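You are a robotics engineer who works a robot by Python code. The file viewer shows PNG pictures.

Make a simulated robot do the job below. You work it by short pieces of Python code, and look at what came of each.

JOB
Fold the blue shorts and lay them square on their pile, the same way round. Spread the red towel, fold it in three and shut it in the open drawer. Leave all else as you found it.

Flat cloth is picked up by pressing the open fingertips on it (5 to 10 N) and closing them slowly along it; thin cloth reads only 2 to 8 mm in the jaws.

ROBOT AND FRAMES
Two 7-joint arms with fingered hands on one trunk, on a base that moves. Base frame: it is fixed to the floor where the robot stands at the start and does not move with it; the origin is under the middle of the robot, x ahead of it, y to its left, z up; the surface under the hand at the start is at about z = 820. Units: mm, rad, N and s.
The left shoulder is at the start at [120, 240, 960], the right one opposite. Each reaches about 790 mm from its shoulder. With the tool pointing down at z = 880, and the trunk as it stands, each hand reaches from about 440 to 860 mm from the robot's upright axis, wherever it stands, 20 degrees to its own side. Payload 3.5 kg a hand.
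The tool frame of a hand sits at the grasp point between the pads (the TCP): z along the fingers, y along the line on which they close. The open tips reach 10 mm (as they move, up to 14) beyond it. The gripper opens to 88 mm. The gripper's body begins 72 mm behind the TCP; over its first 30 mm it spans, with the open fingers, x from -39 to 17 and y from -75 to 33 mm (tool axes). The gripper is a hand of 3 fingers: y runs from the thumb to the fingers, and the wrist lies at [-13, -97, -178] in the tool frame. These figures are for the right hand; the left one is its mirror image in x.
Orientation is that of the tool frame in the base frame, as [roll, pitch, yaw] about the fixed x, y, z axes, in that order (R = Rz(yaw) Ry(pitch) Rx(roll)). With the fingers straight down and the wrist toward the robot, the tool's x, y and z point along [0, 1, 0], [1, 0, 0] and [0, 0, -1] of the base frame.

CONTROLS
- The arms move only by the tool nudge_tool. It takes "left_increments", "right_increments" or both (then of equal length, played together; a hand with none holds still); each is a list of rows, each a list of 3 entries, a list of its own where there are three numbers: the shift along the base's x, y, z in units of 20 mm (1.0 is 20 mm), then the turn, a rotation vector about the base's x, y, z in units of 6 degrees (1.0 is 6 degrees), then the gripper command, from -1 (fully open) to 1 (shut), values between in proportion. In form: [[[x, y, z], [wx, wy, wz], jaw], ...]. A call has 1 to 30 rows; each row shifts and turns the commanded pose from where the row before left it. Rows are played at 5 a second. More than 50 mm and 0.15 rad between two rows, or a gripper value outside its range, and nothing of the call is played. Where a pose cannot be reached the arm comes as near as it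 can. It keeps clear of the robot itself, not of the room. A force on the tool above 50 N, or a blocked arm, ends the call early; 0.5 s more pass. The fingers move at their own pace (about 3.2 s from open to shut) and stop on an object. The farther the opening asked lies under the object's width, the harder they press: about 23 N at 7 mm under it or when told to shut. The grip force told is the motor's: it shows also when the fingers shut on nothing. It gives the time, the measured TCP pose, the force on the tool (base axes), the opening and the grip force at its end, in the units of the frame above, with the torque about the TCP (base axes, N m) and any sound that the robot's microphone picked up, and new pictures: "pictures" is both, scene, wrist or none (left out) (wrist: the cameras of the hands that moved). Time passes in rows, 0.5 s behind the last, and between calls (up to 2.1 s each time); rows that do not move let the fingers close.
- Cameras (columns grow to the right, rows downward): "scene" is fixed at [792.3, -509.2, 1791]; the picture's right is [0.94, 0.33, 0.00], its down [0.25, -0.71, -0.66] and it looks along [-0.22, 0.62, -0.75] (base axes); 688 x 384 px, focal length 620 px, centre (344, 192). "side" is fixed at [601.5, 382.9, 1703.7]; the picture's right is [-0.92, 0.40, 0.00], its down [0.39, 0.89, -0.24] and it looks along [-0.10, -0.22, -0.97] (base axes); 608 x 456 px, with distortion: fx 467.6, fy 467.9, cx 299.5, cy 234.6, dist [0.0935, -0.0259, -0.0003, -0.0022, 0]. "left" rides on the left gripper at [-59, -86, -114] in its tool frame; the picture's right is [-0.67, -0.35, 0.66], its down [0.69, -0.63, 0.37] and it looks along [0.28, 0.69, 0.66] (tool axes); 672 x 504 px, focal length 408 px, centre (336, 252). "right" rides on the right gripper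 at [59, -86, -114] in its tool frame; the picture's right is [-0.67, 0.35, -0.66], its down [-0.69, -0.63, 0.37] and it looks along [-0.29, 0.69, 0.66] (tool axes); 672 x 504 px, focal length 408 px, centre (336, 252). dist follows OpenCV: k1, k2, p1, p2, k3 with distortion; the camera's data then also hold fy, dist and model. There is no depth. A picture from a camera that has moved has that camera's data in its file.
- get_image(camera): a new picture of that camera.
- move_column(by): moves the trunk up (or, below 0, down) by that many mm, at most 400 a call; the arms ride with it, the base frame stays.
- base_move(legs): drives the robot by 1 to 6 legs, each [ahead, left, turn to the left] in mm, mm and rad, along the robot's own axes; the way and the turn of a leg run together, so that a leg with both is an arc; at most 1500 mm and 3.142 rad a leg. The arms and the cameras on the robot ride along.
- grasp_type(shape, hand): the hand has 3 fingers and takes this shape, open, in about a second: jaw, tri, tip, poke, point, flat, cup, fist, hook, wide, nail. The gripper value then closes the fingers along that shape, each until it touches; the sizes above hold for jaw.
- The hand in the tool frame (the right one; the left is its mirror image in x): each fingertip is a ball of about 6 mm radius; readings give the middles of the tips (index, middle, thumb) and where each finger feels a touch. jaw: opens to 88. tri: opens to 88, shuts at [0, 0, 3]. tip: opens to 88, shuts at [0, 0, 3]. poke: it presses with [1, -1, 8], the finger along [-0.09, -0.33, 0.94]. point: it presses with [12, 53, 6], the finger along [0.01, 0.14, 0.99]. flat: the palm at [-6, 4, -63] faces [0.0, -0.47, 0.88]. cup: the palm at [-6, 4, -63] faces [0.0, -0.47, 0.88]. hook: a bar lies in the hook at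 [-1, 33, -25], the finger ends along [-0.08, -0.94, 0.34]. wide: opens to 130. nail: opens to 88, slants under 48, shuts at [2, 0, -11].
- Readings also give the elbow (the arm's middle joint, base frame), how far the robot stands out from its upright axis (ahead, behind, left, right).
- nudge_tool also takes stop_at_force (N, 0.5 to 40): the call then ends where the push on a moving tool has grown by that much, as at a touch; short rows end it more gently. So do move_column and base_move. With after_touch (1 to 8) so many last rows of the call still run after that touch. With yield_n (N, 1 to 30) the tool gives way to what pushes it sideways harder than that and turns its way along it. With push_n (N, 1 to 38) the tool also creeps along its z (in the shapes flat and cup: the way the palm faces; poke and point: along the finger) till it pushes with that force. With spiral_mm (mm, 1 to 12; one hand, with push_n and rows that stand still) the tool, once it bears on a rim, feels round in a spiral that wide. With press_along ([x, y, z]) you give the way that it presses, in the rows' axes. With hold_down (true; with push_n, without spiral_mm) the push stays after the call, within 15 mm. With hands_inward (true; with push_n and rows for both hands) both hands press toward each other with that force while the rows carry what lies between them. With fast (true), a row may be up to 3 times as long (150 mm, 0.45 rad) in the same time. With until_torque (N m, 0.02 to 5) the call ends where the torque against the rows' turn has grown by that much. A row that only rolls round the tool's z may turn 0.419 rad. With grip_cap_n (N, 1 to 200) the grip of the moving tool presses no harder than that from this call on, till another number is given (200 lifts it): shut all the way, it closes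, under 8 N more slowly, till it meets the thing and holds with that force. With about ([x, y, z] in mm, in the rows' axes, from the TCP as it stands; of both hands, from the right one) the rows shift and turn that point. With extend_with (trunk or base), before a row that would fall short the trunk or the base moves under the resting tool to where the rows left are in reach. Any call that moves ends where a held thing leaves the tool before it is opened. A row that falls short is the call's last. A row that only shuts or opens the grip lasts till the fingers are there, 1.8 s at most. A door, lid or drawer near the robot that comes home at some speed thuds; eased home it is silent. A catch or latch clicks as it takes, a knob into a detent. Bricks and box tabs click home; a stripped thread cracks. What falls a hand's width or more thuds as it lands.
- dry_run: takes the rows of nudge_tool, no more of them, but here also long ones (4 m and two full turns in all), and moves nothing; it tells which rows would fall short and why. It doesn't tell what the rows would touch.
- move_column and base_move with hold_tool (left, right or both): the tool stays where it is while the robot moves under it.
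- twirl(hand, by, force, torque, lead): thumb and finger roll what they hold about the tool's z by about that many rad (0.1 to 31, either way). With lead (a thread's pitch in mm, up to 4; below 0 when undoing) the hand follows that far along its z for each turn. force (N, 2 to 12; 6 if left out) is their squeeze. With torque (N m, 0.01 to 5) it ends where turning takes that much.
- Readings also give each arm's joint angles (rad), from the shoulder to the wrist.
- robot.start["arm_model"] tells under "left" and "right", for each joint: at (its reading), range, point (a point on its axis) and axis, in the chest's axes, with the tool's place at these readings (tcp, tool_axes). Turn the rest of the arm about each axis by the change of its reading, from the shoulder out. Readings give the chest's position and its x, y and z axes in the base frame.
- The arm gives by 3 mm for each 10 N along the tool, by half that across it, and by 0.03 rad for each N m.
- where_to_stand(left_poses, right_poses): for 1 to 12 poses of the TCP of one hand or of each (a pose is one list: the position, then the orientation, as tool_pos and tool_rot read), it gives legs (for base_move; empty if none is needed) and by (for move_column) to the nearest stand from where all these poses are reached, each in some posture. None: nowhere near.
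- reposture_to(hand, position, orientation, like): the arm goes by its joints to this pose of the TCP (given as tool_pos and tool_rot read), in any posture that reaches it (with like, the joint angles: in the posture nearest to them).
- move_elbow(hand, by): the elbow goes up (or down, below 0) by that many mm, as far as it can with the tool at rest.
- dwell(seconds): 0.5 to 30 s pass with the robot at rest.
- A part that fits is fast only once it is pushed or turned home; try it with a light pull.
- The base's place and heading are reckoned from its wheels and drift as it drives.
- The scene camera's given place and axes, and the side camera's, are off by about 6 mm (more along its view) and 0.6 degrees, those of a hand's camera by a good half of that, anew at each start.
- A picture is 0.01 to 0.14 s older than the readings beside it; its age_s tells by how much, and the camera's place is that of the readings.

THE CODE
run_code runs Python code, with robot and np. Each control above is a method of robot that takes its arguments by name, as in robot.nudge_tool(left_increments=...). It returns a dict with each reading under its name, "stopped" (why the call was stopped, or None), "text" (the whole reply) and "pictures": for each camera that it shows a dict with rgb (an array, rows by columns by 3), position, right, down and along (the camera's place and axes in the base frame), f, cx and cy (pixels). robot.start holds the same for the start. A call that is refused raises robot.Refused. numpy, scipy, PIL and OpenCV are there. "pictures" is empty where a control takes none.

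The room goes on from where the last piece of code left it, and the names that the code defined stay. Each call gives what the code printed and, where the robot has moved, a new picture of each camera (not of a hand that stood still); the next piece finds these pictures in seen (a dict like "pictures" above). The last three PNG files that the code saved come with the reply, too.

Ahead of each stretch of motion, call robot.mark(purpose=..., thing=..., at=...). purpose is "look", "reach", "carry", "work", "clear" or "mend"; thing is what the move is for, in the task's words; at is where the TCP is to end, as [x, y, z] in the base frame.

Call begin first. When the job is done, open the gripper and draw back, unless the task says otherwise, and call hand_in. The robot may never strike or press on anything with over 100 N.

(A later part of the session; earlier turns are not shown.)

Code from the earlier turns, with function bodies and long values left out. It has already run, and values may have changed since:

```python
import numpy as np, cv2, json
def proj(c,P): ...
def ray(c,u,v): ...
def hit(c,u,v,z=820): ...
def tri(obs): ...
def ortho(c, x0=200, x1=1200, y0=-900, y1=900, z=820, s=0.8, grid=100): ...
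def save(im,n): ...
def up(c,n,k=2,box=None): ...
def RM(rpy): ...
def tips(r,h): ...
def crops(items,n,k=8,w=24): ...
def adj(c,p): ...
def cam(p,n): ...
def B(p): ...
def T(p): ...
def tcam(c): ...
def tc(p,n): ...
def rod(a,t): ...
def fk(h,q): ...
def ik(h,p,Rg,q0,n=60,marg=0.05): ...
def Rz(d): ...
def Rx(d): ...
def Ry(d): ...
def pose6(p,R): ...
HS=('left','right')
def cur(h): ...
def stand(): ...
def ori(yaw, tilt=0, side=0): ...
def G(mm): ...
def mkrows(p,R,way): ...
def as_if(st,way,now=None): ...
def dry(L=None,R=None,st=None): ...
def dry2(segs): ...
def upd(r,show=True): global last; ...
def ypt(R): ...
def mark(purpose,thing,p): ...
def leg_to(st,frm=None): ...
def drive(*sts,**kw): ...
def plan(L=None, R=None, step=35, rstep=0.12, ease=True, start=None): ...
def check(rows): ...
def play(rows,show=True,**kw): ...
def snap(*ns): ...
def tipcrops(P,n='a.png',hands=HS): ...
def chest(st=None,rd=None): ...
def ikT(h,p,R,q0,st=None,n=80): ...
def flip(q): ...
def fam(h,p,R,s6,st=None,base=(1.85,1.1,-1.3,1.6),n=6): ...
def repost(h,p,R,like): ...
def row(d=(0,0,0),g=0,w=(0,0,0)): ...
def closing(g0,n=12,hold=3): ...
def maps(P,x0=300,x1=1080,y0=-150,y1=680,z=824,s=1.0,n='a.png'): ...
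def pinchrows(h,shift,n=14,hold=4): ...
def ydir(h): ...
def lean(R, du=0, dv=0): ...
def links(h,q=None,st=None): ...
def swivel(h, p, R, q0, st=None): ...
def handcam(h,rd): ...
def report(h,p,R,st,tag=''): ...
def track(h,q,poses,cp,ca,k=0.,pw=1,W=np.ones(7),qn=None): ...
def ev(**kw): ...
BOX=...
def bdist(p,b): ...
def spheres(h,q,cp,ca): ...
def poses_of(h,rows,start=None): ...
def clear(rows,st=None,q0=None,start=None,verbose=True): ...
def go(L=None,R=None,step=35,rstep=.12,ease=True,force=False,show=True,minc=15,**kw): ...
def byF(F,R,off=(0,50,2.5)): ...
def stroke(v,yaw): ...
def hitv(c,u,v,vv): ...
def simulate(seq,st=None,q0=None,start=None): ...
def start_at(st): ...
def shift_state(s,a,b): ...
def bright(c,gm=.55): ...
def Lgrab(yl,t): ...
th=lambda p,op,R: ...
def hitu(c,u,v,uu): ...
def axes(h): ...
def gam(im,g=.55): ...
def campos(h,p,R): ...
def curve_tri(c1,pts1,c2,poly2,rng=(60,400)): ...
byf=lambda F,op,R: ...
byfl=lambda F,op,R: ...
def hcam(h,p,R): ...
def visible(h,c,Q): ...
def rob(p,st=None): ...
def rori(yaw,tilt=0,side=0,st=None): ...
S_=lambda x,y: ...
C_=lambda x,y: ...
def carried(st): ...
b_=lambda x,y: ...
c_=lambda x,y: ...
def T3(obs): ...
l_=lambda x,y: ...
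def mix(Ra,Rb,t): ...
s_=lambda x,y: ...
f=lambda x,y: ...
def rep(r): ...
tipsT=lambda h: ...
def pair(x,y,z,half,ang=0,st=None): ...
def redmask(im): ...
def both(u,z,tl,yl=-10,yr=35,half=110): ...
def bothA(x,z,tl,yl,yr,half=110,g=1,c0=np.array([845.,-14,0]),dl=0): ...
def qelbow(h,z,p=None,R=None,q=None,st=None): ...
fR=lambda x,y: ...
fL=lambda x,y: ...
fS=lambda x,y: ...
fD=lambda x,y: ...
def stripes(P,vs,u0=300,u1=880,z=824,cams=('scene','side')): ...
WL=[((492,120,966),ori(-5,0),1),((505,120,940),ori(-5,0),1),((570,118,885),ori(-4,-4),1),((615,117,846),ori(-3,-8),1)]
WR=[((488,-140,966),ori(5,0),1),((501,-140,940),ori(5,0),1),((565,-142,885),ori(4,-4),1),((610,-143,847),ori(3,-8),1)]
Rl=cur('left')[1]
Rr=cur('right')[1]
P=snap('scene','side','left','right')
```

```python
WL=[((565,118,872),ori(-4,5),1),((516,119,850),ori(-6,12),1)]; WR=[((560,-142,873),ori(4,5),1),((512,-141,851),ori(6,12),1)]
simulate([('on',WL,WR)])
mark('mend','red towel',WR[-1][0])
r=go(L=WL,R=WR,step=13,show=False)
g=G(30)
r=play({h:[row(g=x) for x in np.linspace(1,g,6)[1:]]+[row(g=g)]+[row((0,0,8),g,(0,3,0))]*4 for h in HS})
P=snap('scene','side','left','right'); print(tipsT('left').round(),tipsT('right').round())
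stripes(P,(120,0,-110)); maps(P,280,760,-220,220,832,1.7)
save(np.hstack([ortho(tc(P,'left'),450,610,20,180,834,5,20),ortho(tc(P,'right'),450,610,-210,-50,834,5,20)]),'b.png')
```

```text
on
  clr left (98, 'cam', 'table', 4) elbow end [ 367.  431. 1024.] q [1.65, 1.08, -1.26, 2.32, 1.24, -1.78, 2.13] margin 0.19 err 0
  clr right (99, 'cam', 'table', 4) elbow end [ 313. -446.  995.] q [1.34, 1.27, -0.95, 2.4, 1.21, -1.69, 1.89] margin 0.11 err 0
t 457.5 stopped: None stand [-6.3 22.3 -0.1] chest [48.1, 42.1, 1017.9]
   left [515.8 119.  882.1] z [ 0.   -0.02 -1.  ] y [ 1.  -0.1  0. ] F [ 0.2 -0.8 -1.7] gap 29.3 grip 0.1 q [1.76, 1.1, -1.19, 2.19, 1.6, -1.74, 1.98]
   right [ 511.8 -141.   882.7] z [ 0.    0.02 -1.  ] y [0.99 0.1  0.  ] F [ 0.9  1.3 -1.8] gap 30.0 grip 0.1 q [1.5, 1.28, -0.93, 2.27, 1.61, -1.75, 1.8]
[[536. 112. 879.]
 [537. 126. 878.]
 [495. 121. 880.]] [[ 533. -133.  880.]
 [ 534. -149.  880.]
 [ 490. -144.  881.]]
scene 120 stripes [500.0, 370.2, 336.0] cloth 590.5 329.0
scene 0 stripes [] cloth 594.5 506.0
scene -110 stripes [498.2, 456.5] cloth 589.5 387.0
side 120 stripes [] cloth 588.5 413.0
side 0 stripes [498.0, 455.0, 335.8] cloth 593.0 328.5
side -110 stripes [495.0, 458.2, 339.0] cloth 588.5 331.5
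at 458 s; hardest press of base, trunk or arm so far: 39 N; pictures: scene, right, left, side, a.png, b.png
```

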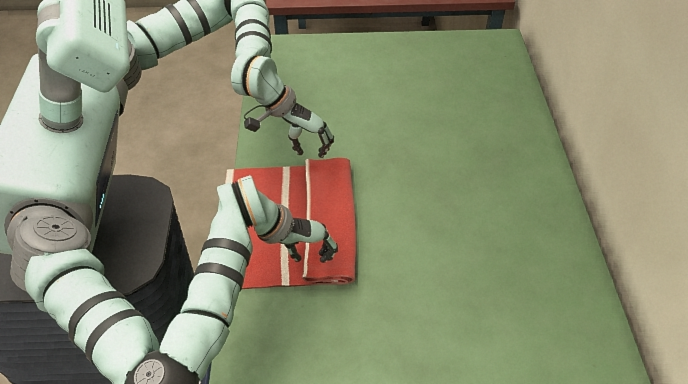

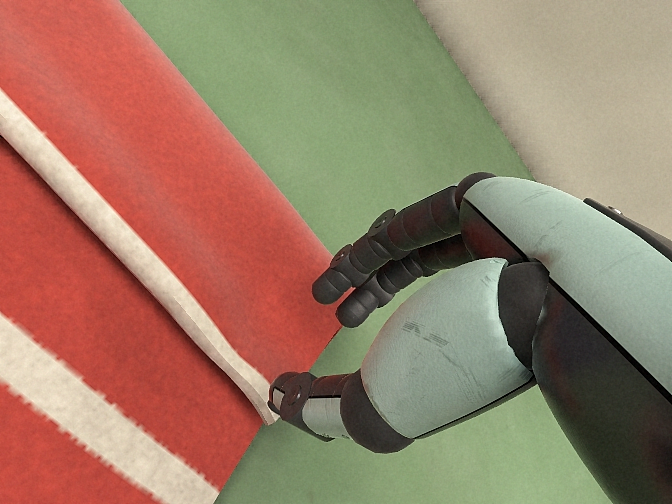

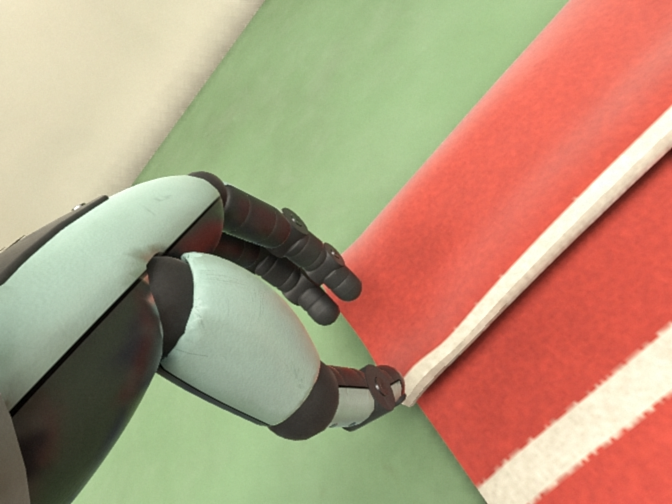

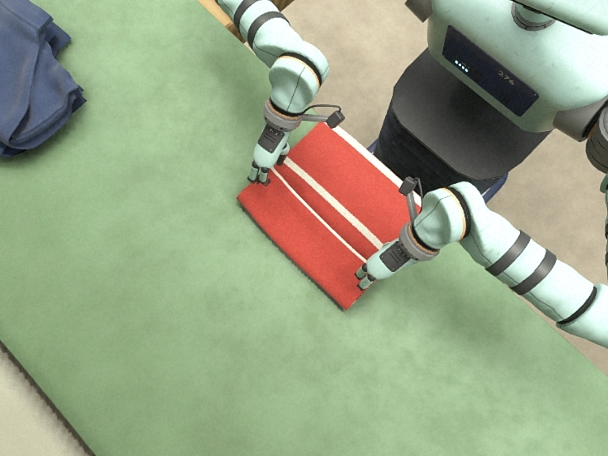

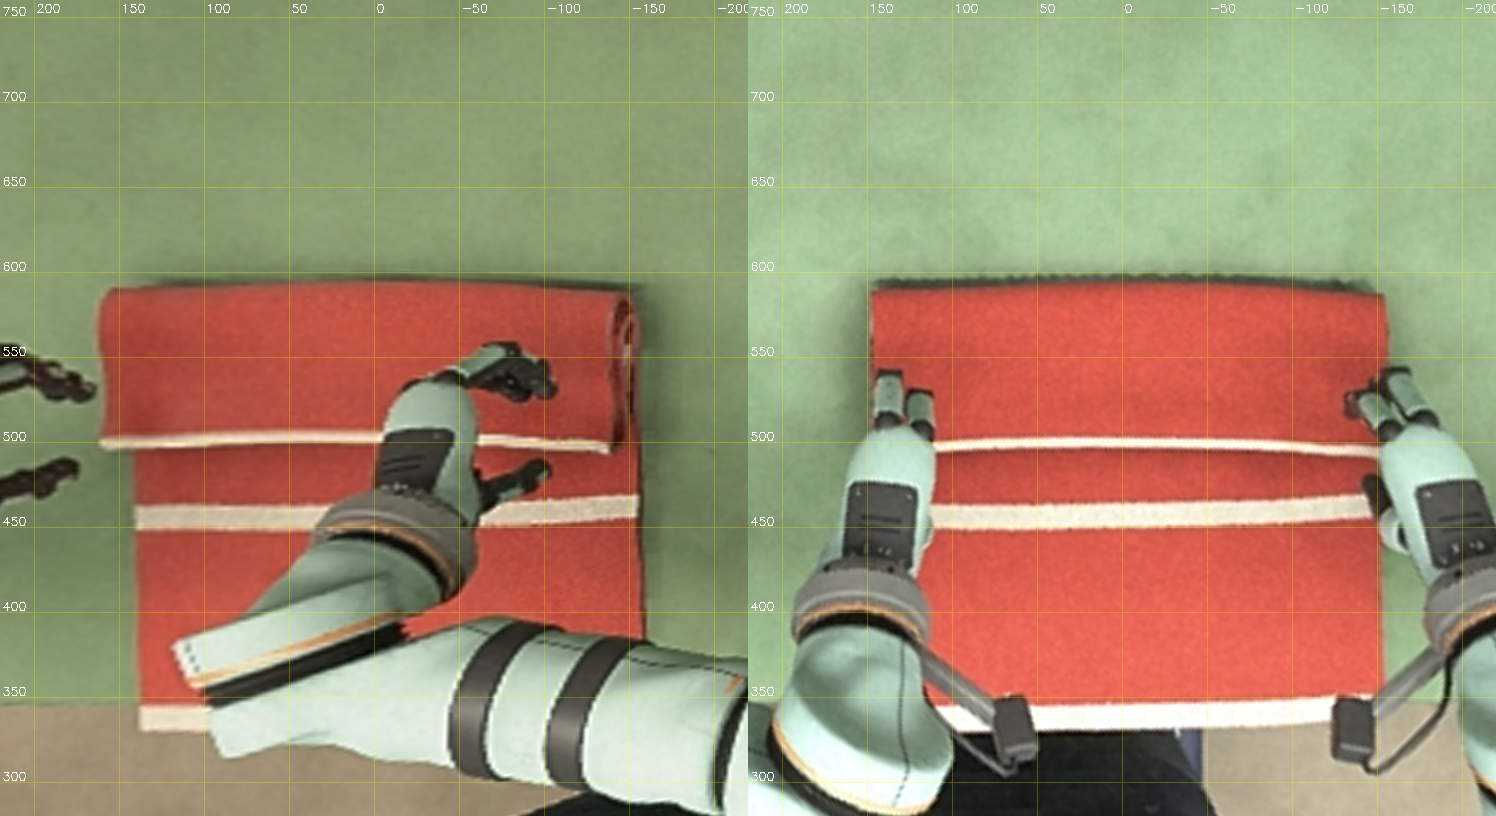

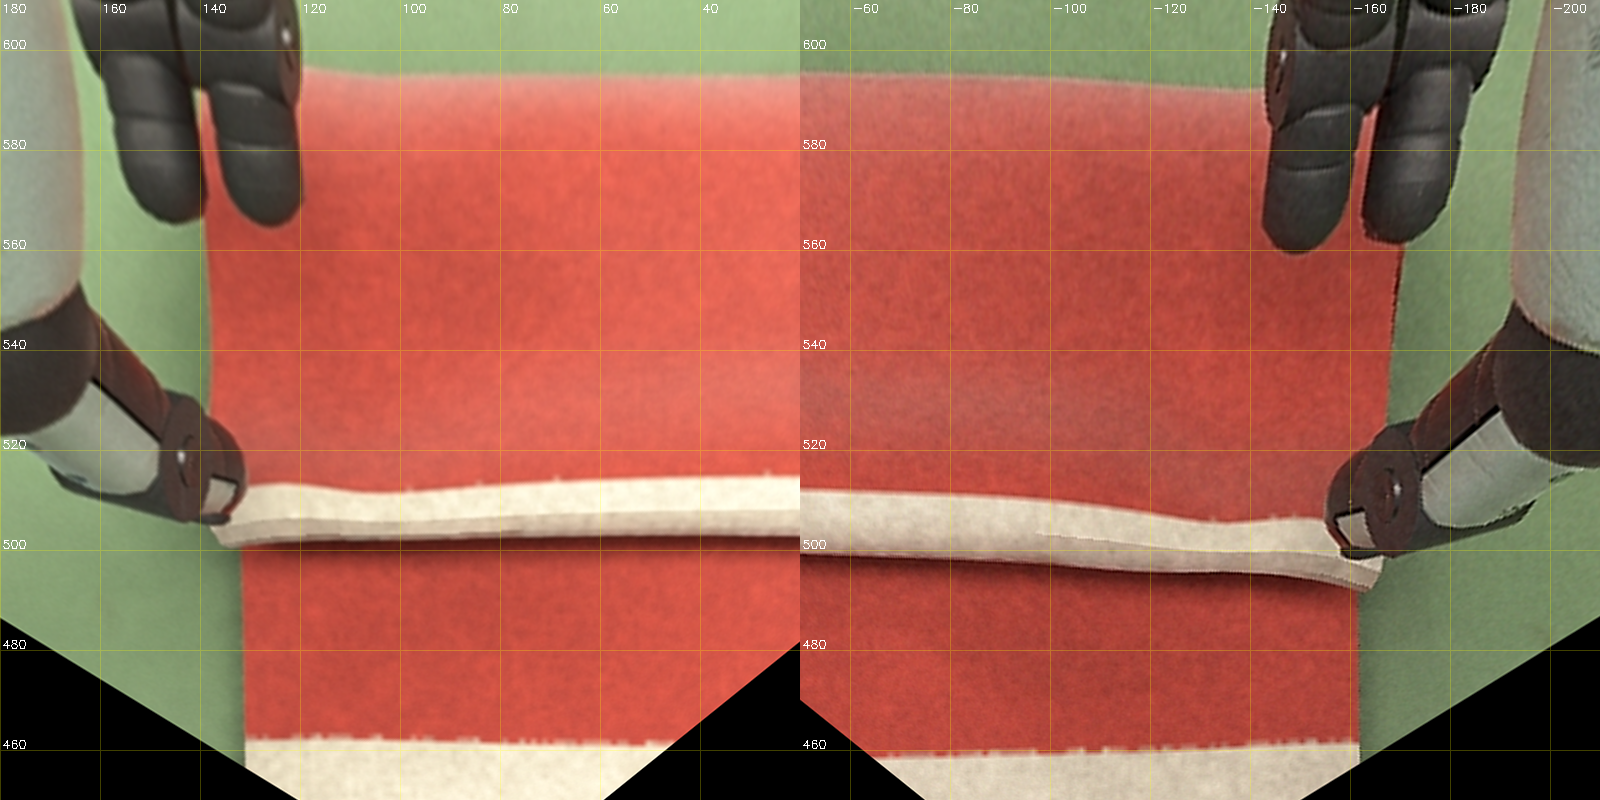

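```python
op=29; Rl=ori(-2,4); Rr=ori(2,4)
cL=th((512,114,838),op,Rl); cR=th((506,-143,838),op,Rr); print(cL,cR)
mark('reach','red towel',cR)
r=go(L=[(cL+[0,0,6],Rl,G(op))],R=[(cR+[0,0,8],Rr,G(op))],step=12,rstep=.06,show=False)
r=play({h:[row(g=G(op))]*4 for h in HS},push_n=6,press_along=[0,0,-1]); print(tipsT('left').round(1),tipsT('right').round(1))
r=play({h:pinchrows(h,-8*ydir(h),n=10,hold=3) for h in HS},push_n=6,press_along=[0,0,-1])
P=snap('scene','side','left','right'); print(tipsT('left').round(1),tipsT('right').round(1))
stripes(P,(120,0,-110)); maps(P,280,660,-220,220,832,2)
```

```text
[532.22846346 113.29360649 842.42269986] [ 526.22846346 -142.29360649  842.42269986]
t 460.6 stopped: None stand [-6.3 22.3 -0.1] chest [47.9, 41.9, 1017.9]
   left [531.9 112.8 842.5] z [ 0.07 -0.   -1.  ] y [ 1.   -0.04  0.07] F [-2.1 -0.6  0. ] gap 30.0 grip 0.1 q [1.7, 1.01, -1.26, 2.17, 1.41, -1.78, 2.09]
   right [ 525.8 -142.7  845.6] z [ 0.07  0.   -1.  ] y [1.   0.04 0.07] F [1.  0.9 0.6] gap 27.7 grip 0.2 q [1.42, 1.22, -0.98, 2.27, 1.4, -1.74, 1.88]
[[552.4 106.7 841.6]
 [552.9 120.7 840.3]
 [510.1 115.5 839. ]] [[ 547.2 -136.1  843.9]
 [ 546.6 -151.2  844. ]
 [ 504.2 -143.3  840.8]]
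t 465.7 stopped: None stand [-6.3 22.3 -0.1] chest [46.9, 41.8, 1018.0]
   left [523.9 113.4 838.1] z [ 0.07 -0.   -1.  ] y [ 1.   -0.04  0.07] F [ 3.5 -2.2  6.4] gap 6.2 grip 23.4 q [1.69, 1.02, -1.27, 2.2, 1.4, -1.79, 2.13]
   right [ 518.4 -142.   840.8] z [ 0.07  0.01 -1.  ] y [1.   0.04 0.07] F [2.2 3.2 6.8] gap 7.2 grip 22.7 q [1.4, 1.23, -0.98, 2.3, 1.38, -1.75, 1.91]
[[531.6 106.8 836. ]
 [532.3 122.6 837. ]
 [519.2 110.6 837.6]] [[ 525.1 -137.   838.7]
 [ 527.8 -151.4  839.2]
 [ 512.6 -142.5  839.6]]
scene 120 stripes [336.8] cloth 573.5 329.5
scene 0 stripes [490.0, 455.5] cloth 580.5 378.0
scene -110 stripes [] cloth 573.5 398.0
side 120 stripes [317.2, 305.5] cloth 570.5 300.5
side 0 stripes [450.8, 334.2] cloth 578.0 327.0
side -110 stripes [489.2, 451.0, 331.8] cloth 573.0 328.5
at 466 s; hardest press of base, trunk or arm so far: 39 N; pictures: scene, right, left, side, a.png
```

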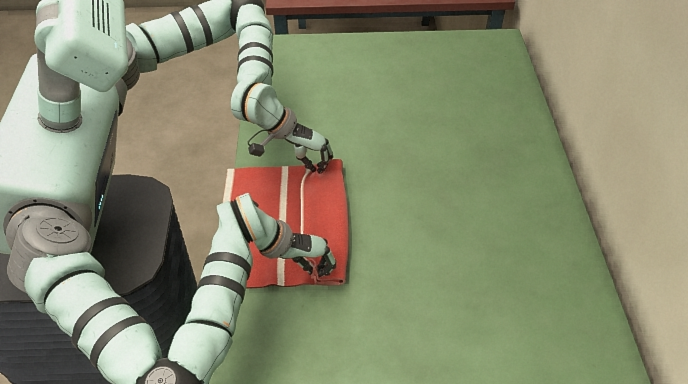

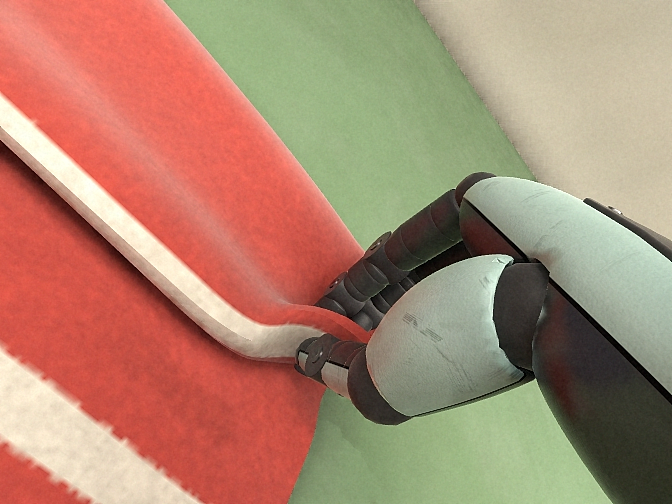

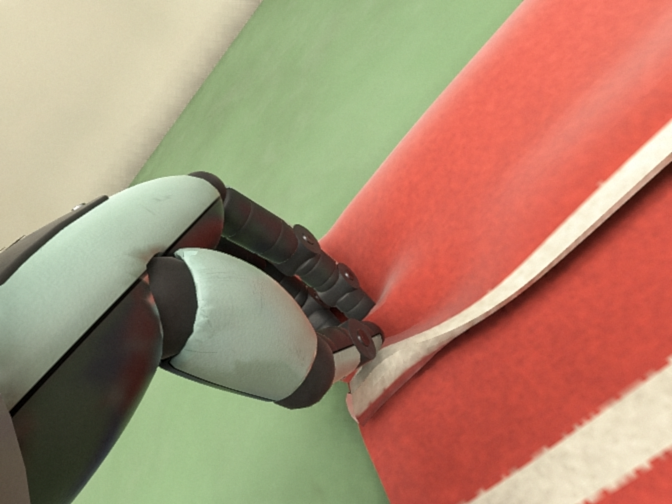

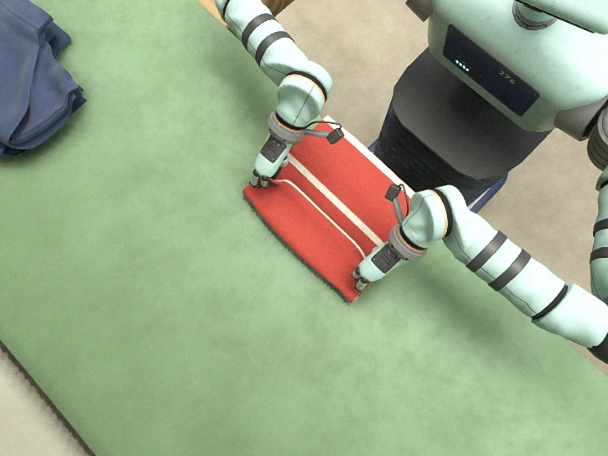

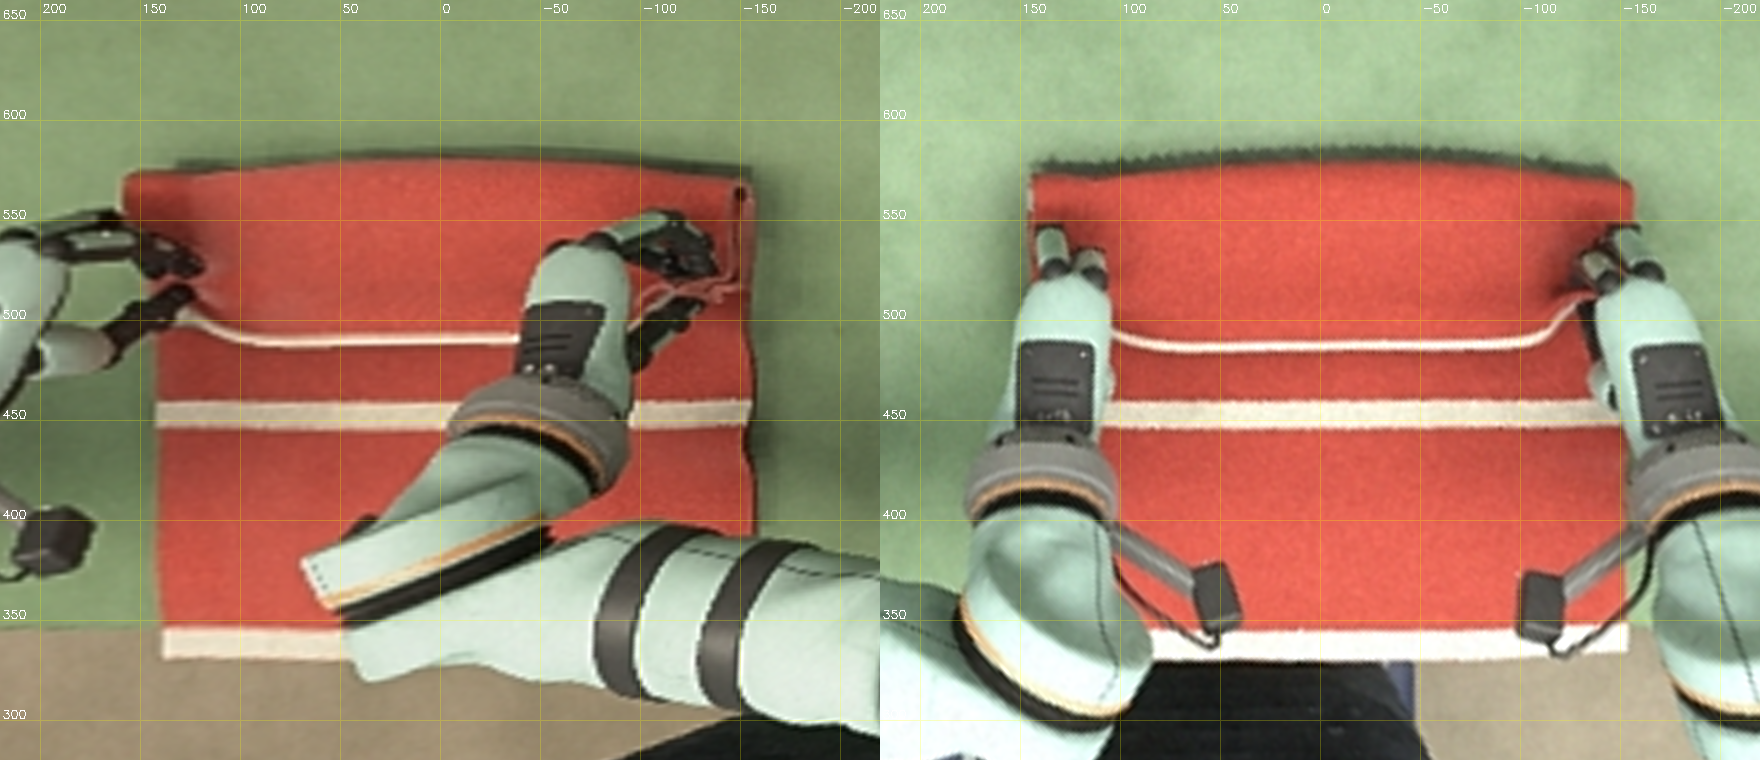

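```python
WL=[((532,114,880),ori(-3,3),1),((532,115,996),ori(-4,0),1)]; WR=[((527,-143,882),ori(3,3),1),((527,-144,997),ori(4,0),1)]
mark('work','red towel',WR[-1][0])
r=go(L=WL,R=WR,step=15)
P=snap('scene','side','left','right')
stripes(P,(120,0,-110)); up(P['scene'],'a.png',4,(200,80,420,310))
```

```text
t 469.0 stopped: None stand [-6.3 22.3 -0.1] chest [48.2, 42.1, 1017.9]
   left [531.6 114.2 992.2] z [ 0. -0. -1.] y [ 1.   -0.07  0.  ] F [ 0.2 -2.  -2.5] gap 2.5 grip 22.7 q [2.02, 1.09, -1.14, 2.01, 1.93, -1.88, 1.91]
   right [ 527.8 -144.8  994. ] z [-0. -0. -1.] y [ 1.    0.06 -0.  ] F [ 1.6  1.2 -2.2] gap 3.9 grip 22.4 q [1.81, 1.28, -0.91, 2.09, 1.97, -1.94, 1.78]
scene 120 stripes [308.5] cloth 541.0 305.0
scene 0 stripes [454.0] cloth 523.0 379.5
scene -110 stripes [454.5] cloth 501.0 361.5
side 120 stripes [] cloth None None
side 0 stripes [455.0, 334.5] cloth 513.0 327.5
side -110 stripes [452.5, 335.8] cloth 513.5 328.5
at 470 s; hardest press of base, trunk or arm so far: 39 N; pictures: scene, right, left, side, a.png
```

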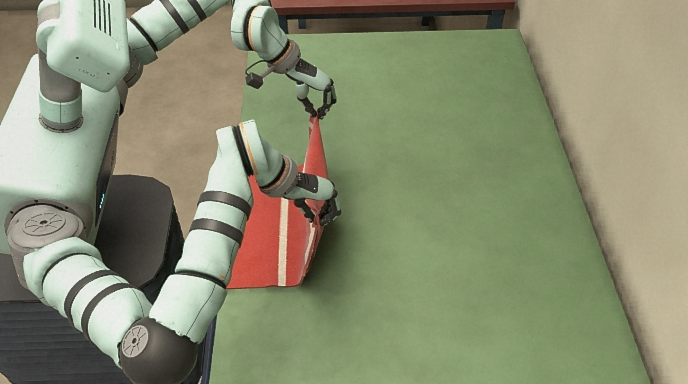

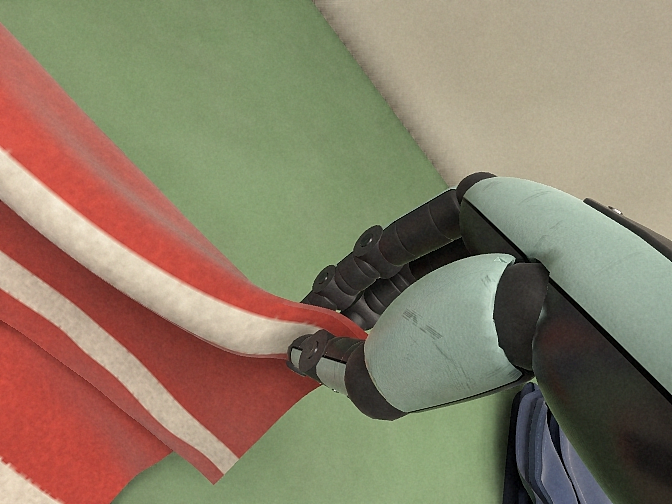

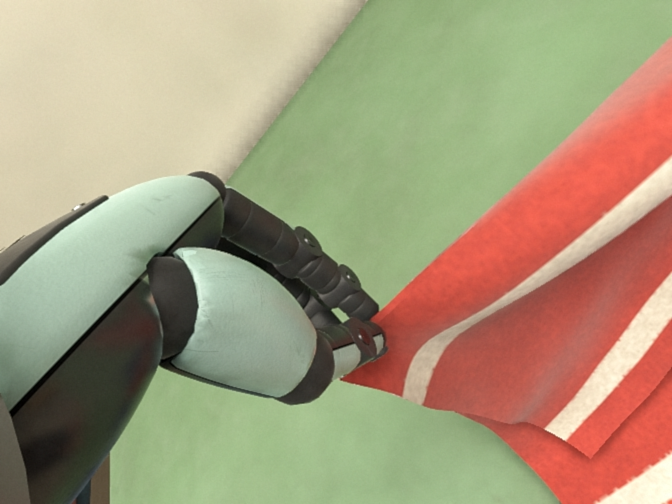

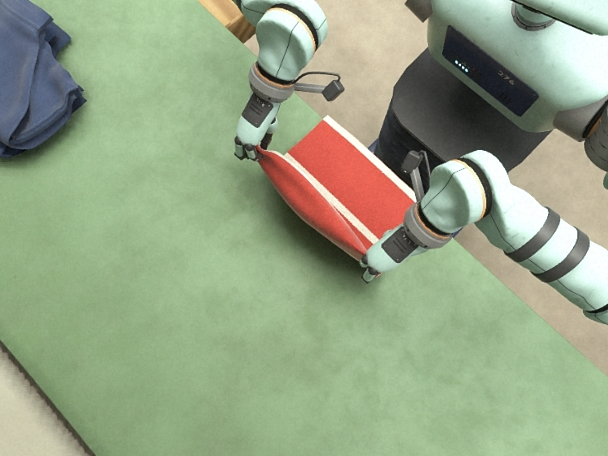

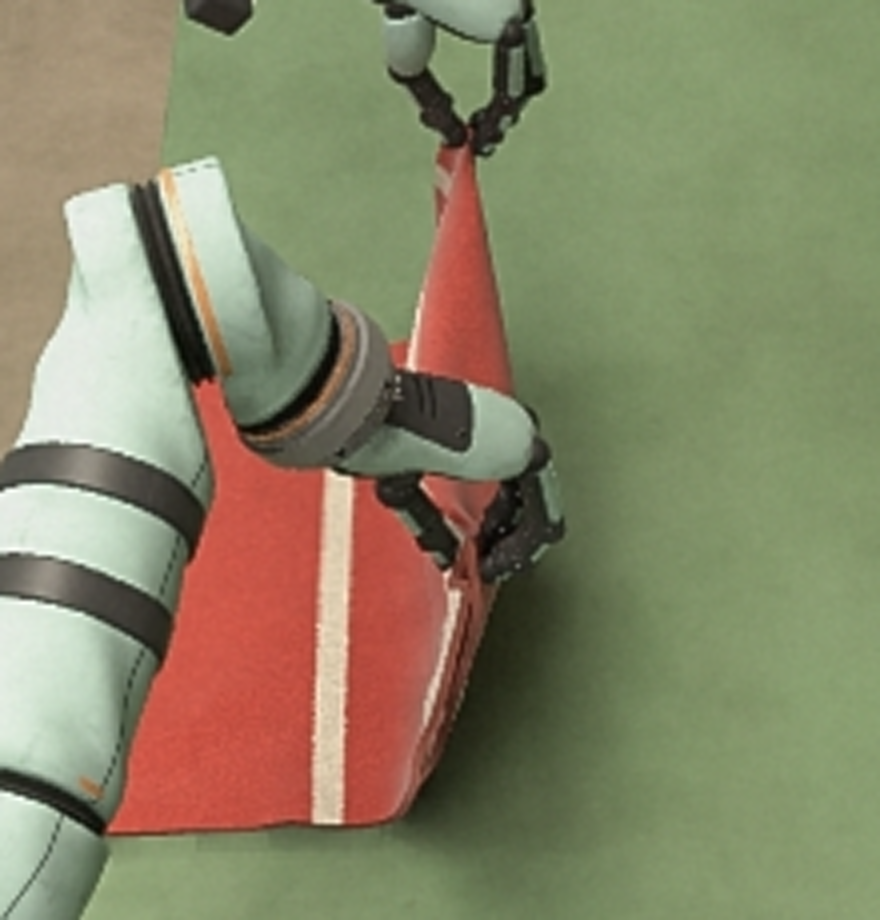

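```python
S=tc(P,'scene'); D_=tc(P,'side'); Lc=tc(P,'left'); Rc=tc(P,'right')
for z in (830,845,860,875): print(z,hit(Lc,590,458,z).round(),hit(Rc,217,484,z).round(), '| s1',hit(Lc,557,432,z+21).round(),hit(Rc,230,466,z+21).round())
for v in (133,): print('s2 left edge',hitv(Lc,413,402,v).round(),'s1',hitv(Lc,557,432,v).round(),'corner',hitv(Lc,590,458,v).round())
for v in (-163,): print('right s1',hitv(Rc,230,466,v).round(),'corner',hitv(Rc,217,484,v).round())
up(gam(P['right']['rgb'],.8),'b.png',3,(0,200,420,504)); up(gam(P['scene']['rgb'],.8),'c.png',10,(285,195,355,295))
```

```text
830 [481. 106. 830.] [ 507. -213.  830.] | s1 [495. 106. 851.] [ 513. -205.  851.]
845 [479. 103. 845.] [ 503. -206.  845.] | s1 [492. 103. 866.] [ 509. -198.  866.]
860 [477. 101. 860.] [ 499. -200.  860.] | s1 [489. 101. 881.] [ 505. -192.  881.]
875 [474.  98. 875.] [ 496. -193.  875.] | s1 [486.  98. 896.] [ 500. -185.  896.]
s2 left edge [522. 133. 933.] s1 [527. 133. 696.] corner [505. 133. 656.]
right s1 [ 486. -163.  945.] corner [ 479. -163.  944.]
at 470 s; hardest press of base, trunk or arm so far: 39 N; pictures: b.png, c.png
```

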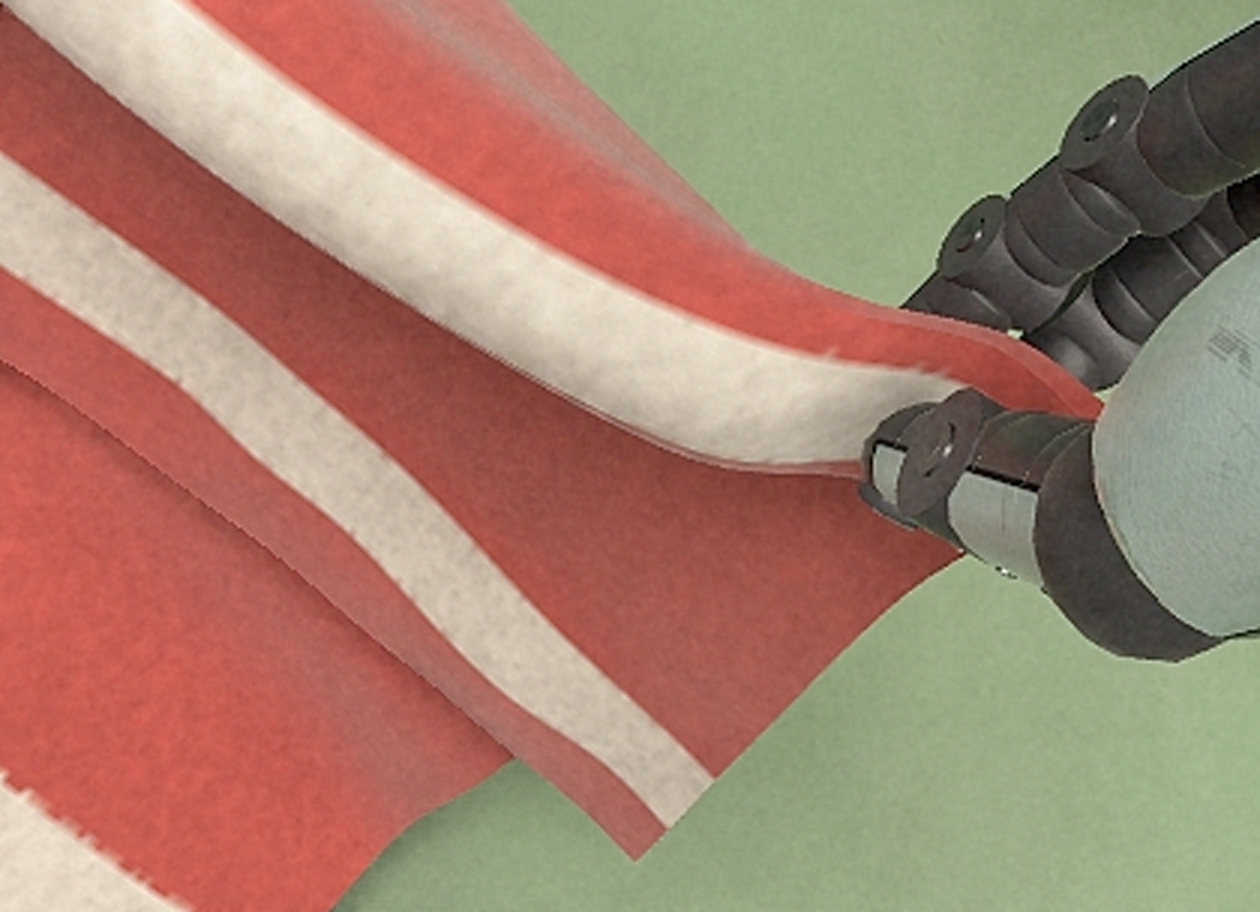

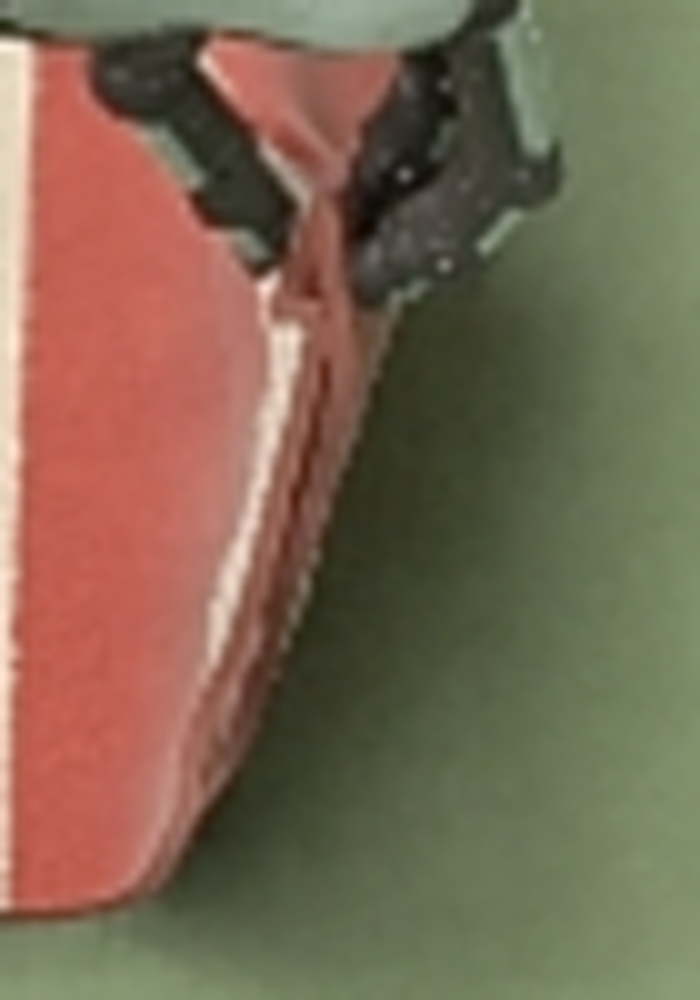

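```python
ST=(-215,55,0)
s0={h:cur(h) for h in HS}
pre=as_if(ST,[(cur('left')[0],cur('left')[1],1)]),as_if(ST,[(cur('right')[0],cur('right')[1],1)])
q,s=simulate([('hold',pre[0],pre[1])]); print(check(plan(pre[0],pre[1])))
WL=[((455,115,985),ori(-6,3),1),((400,116,920),ori(-8,8),1),((366,116,852),ori(-8,10),1)]
WR=[((451,-143,986),ori(6,3),1),((396,-142,921),ori(6,8),1),((362,-142,853),ori(6,10),1)]
GL=[((300,118,830),ori(-20,38),0)]; GR=[((300,-142,830),ori(20,38),0)]
simulate([('land',WL,WR),('final',GL,GR)],st=ST,q0=q,start=s0);
```

```text
hold
  clr left (191, 'upper', 'table', 6) elbow end [ 418.  256. 1085.] q [2.02, 0.54, -1.06, 0.79, 1.62, -1.61, 1.1] margin 0.56 err 0
  clr right (174, 'upper', 'table', 6) elbow end [ 404. -315. 1059.] q [1.83, 0.84, -0.85, 1.03, 1.62, -1.71, 0.99] margin 0.48 err 0
(True, 'every row is in reach')
land
  clr left (113, 'cuff', 'table', 8) elbow end [ 181.  427. 1008.] q [1.65, 0.92, -1.19, 2.03, 1.24, -1.67, 1.89] margin 0.49 err 0
  clr right (116, 'cuff', 'table', 8) elbow end [  98. -418.  986.] q [1.27, 1.27, -0.84, 2.16, 1.24, -1.51, 1.58] margin 0.35 err 0
final
  clr left (111, 'cuff', 'table', 1) elbow end [134. 479. 939.] q [1.31, 1.03, -1.3, 2.42, 0.32, -1.58, 2.03] margin 0.09 err 0
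  clr right (94, 'fore1', 'drawer', 6) elbow end [  -5. -468.  953.] q [0.64, 1.43, -0.66, 2.47, 0.14, -0.96, 1.73] margin 0.05 err 0
at 470 s; hardest press of base, trunk or arm so far: 39 N; pictures: scene, side
```

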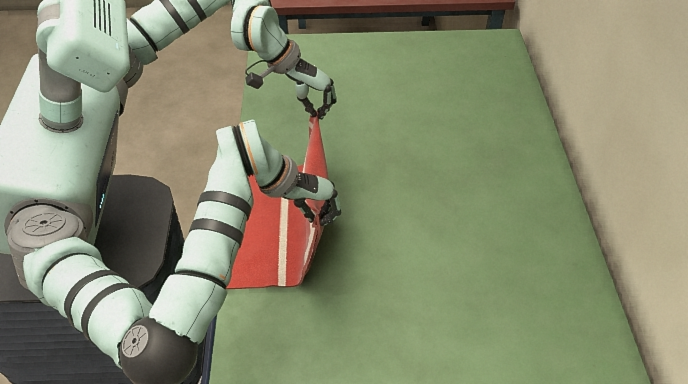

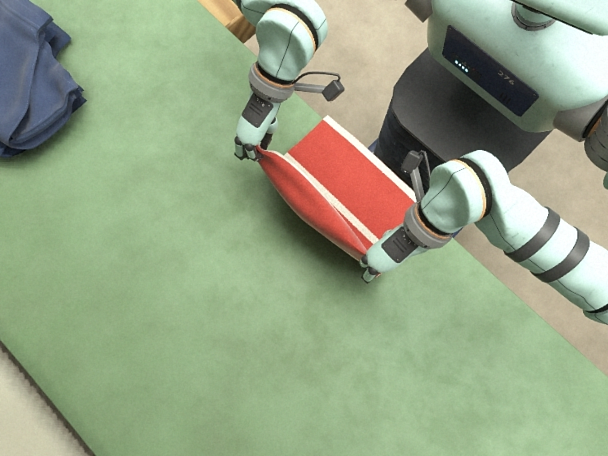

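```python
ST=(-245,50,0)
mark('work','red towel',(362,-142,853))
r=go(L=[((470,115,994),ori(-5,2),1)],R=[((466,-144,995),ori(5,2),1)],step=15,show=False)
r=drive(ST,hold_tool='both')
if not r['stopped']:
    WL=[((432,116,978),ori(-6,5),1),((392,116,915),ori(-8,8),1),((366,116,852),ori(-8,10),1)]
    WR=[((428,-143,979),ori(6,5),1),((388,-142,916),ori(6,8),1),((362,-142,853),ori(6,10),1)]
    r=go(L=WL,R=WR,step=14)
P=snap('scene','side','left','right')
stripes(P,(120,0,-110)); maps(P,280,600,-220,220,832,2)
```

```text
t 477.9 stopped: None stand [-2.486e+02  5.110e+01 -1.000e-01] chest [-188.1, -21.9, 1017.2]
   left [465.1 113.  993.5] z [ 0.03 -0.   -1.  ] y [ 1.   -0.09  0.03] F [ 1.9  0.3 -2.6] gap 1.9 grip 23.4 q [1.97, 0.69, -1.06, 1.14, 1.64, -1.67, 1.28]
   right [ 459.5 -146.   994.5] z [ 0.03  0.   -1.  ] y [1.   0.09 0.03] F [ 2.1  0.2 -0.8] gap 3.2 grip 22.9 q [1.77, 0.96, -0.84, 1.31, 1.66, -1.73, 1.13]
t 481.9 stopped: None stand [-2.485e+02  5.100e+01 -1.000e-01] chest [-188.6, -22.0, 1017.2]
   left [365.6 116.3 851.9] z [ 0.17 -0.02 -0.99] y [ 0.98 -0.13  0.17] F [-1.  -2.4 -0.2] gap 1.8 grip 22.8 q [1.63, 0.9, -1.16, 1.9, 1.22, -1.59, 1.76]
   right [ 361.9 -142.1  853.7] z [ 0.17  0.02 -0.99] y [0.98 0.1  0.17] F [0.1 1.4 0.5] gap 3.1 grip 22.9 q [1.32, 1.19, -0.85, 2.02, 1.24, -1.49, 1.5]
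scene 120 stripes [404.2] cloth 485.5 331.5
scene 0 stripes [400.2, 323.0] cloth 485.5 320.5
scene -110 stripes [396.5] cloth 484.5 347.5
side 120 stripes [401.2] cloth 485.0 361.5
side 0 stripes [398.0] cloth 484.5 316.5
side -110 stripes [394.8] cloth 483.5 307.5
at 482 s; hardest press of base, trunk or arm so far: 39 N; pictures: scene, right, left, side, a.png
```

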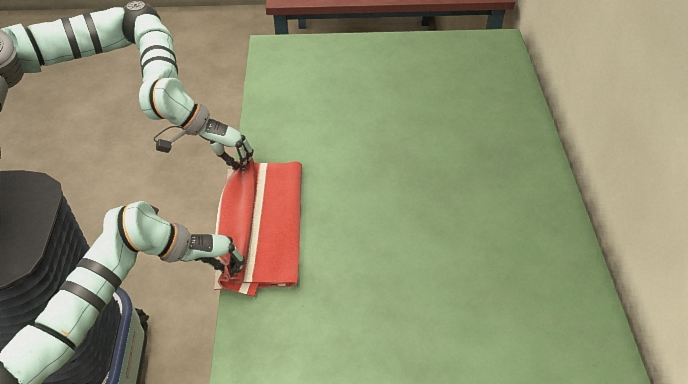

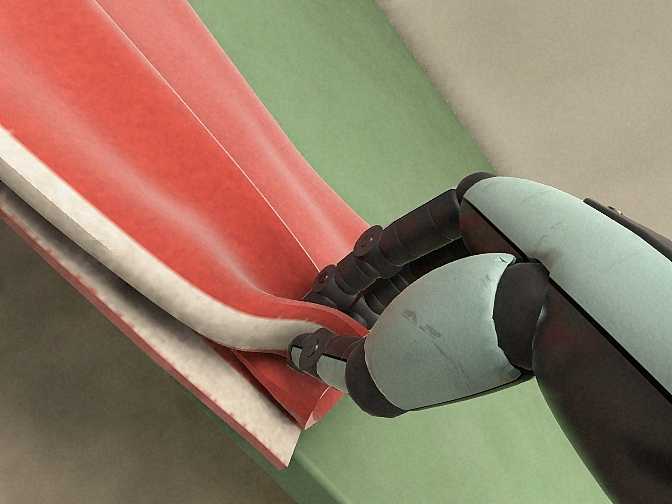

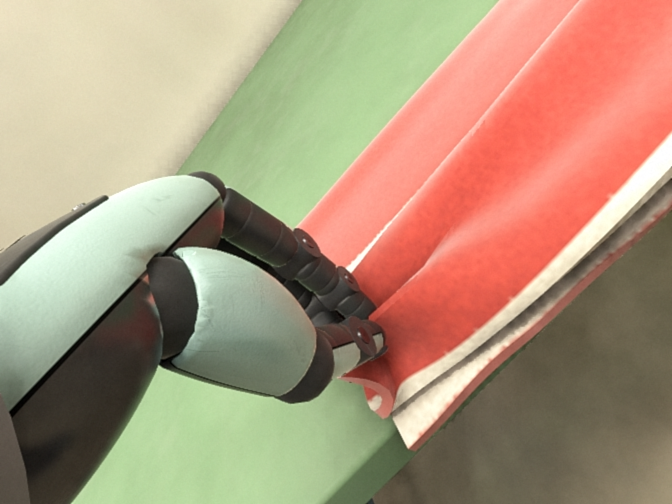

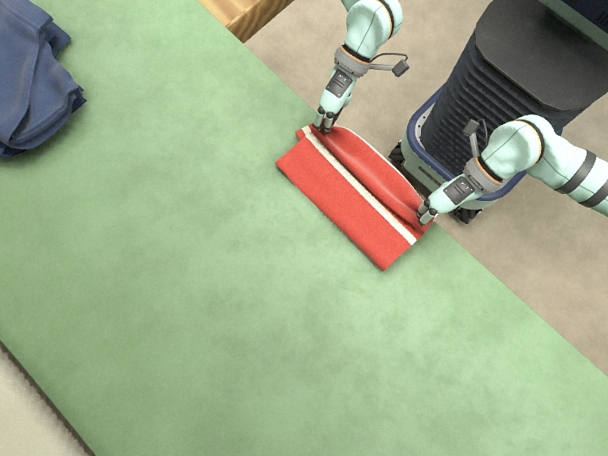

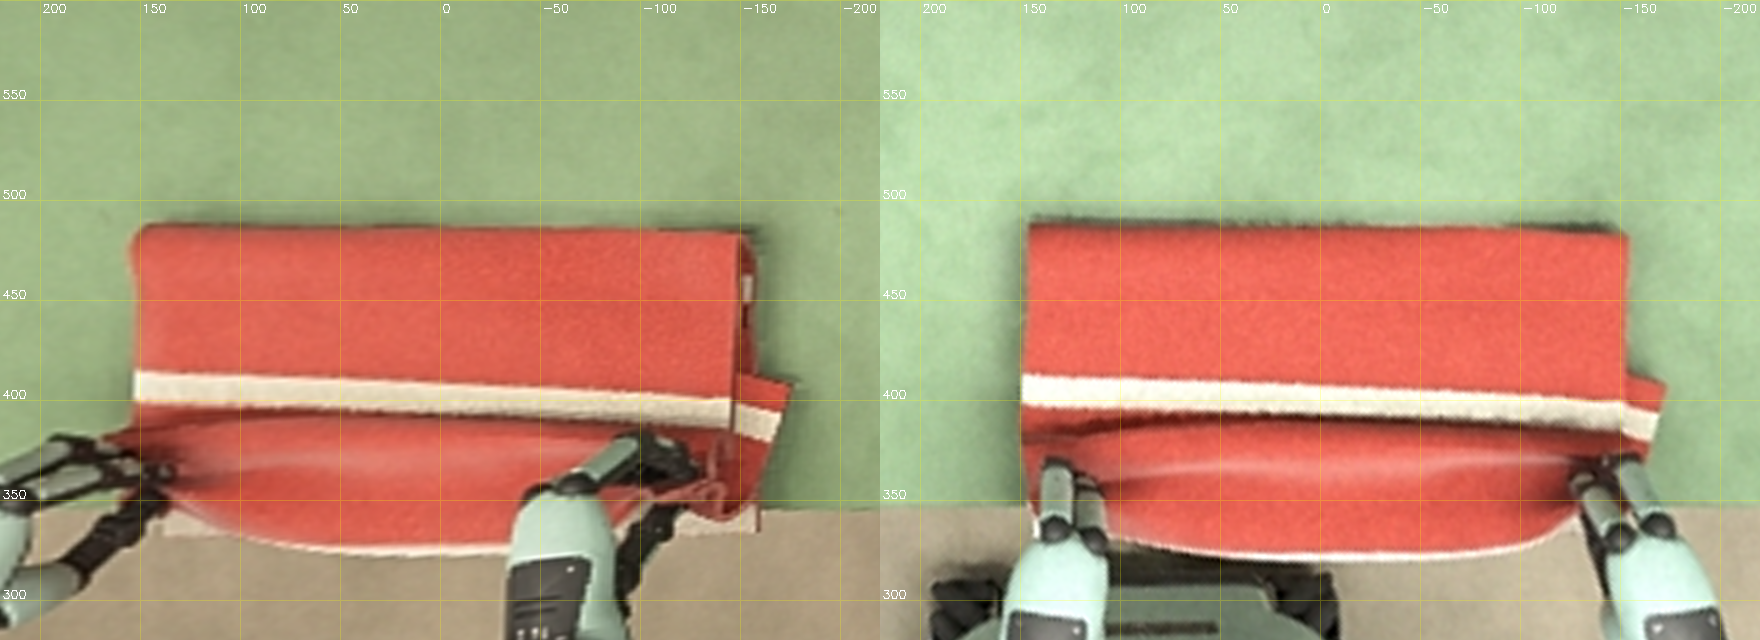

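```python
import inspect
print(stand(), cur('left'), cur('right'))
print(BOX)
```

```text
<lambda> (p, op, R)
<lambda> (F, op, R)
<lambda> (h)
[-2.48498785e+02  5.10354189e+01 -5.05615802e-02] (array([365.60887319, 116.29669748, 851.9       ]), array([[ 0.13625364,  0.97612502,  0.16915939],
       [ 0.99067399, -0.13425263, -0.02326556],
       [ 0.        ,  0.17075183, -0.98531407]])) (array([ 361.89349013, -142.12751951,  853.7       ]), array([[-0.10214255,  0.98053287,  0.16769674],
       [ 0.99476776,  0.10034158,  0.01920074],
       [ 0.002     ,  0.16878052, -0.98565163]]))
{'table': ([340, -912, 700], [1065, 632, 820]), 'bench': ([380, 700, 700], [1070, 1500, 852]), 'box': ([760, 810, 850], [1050, 1200, 1000]), 'wall': ([1068, -3000, 0], [1300, 3000, 2500]), 'drawer': ([40, -855, 705], [340, -448, 796]), 'pile': ([585, -850, 820], [885, -490, 890]), 'blue': ([330, -2000, 700], [1065, -940, 845])}
at 482 s; hardest press of base, trunk or arm so far: 39 N; pictures: none, as the robot has not moved
```

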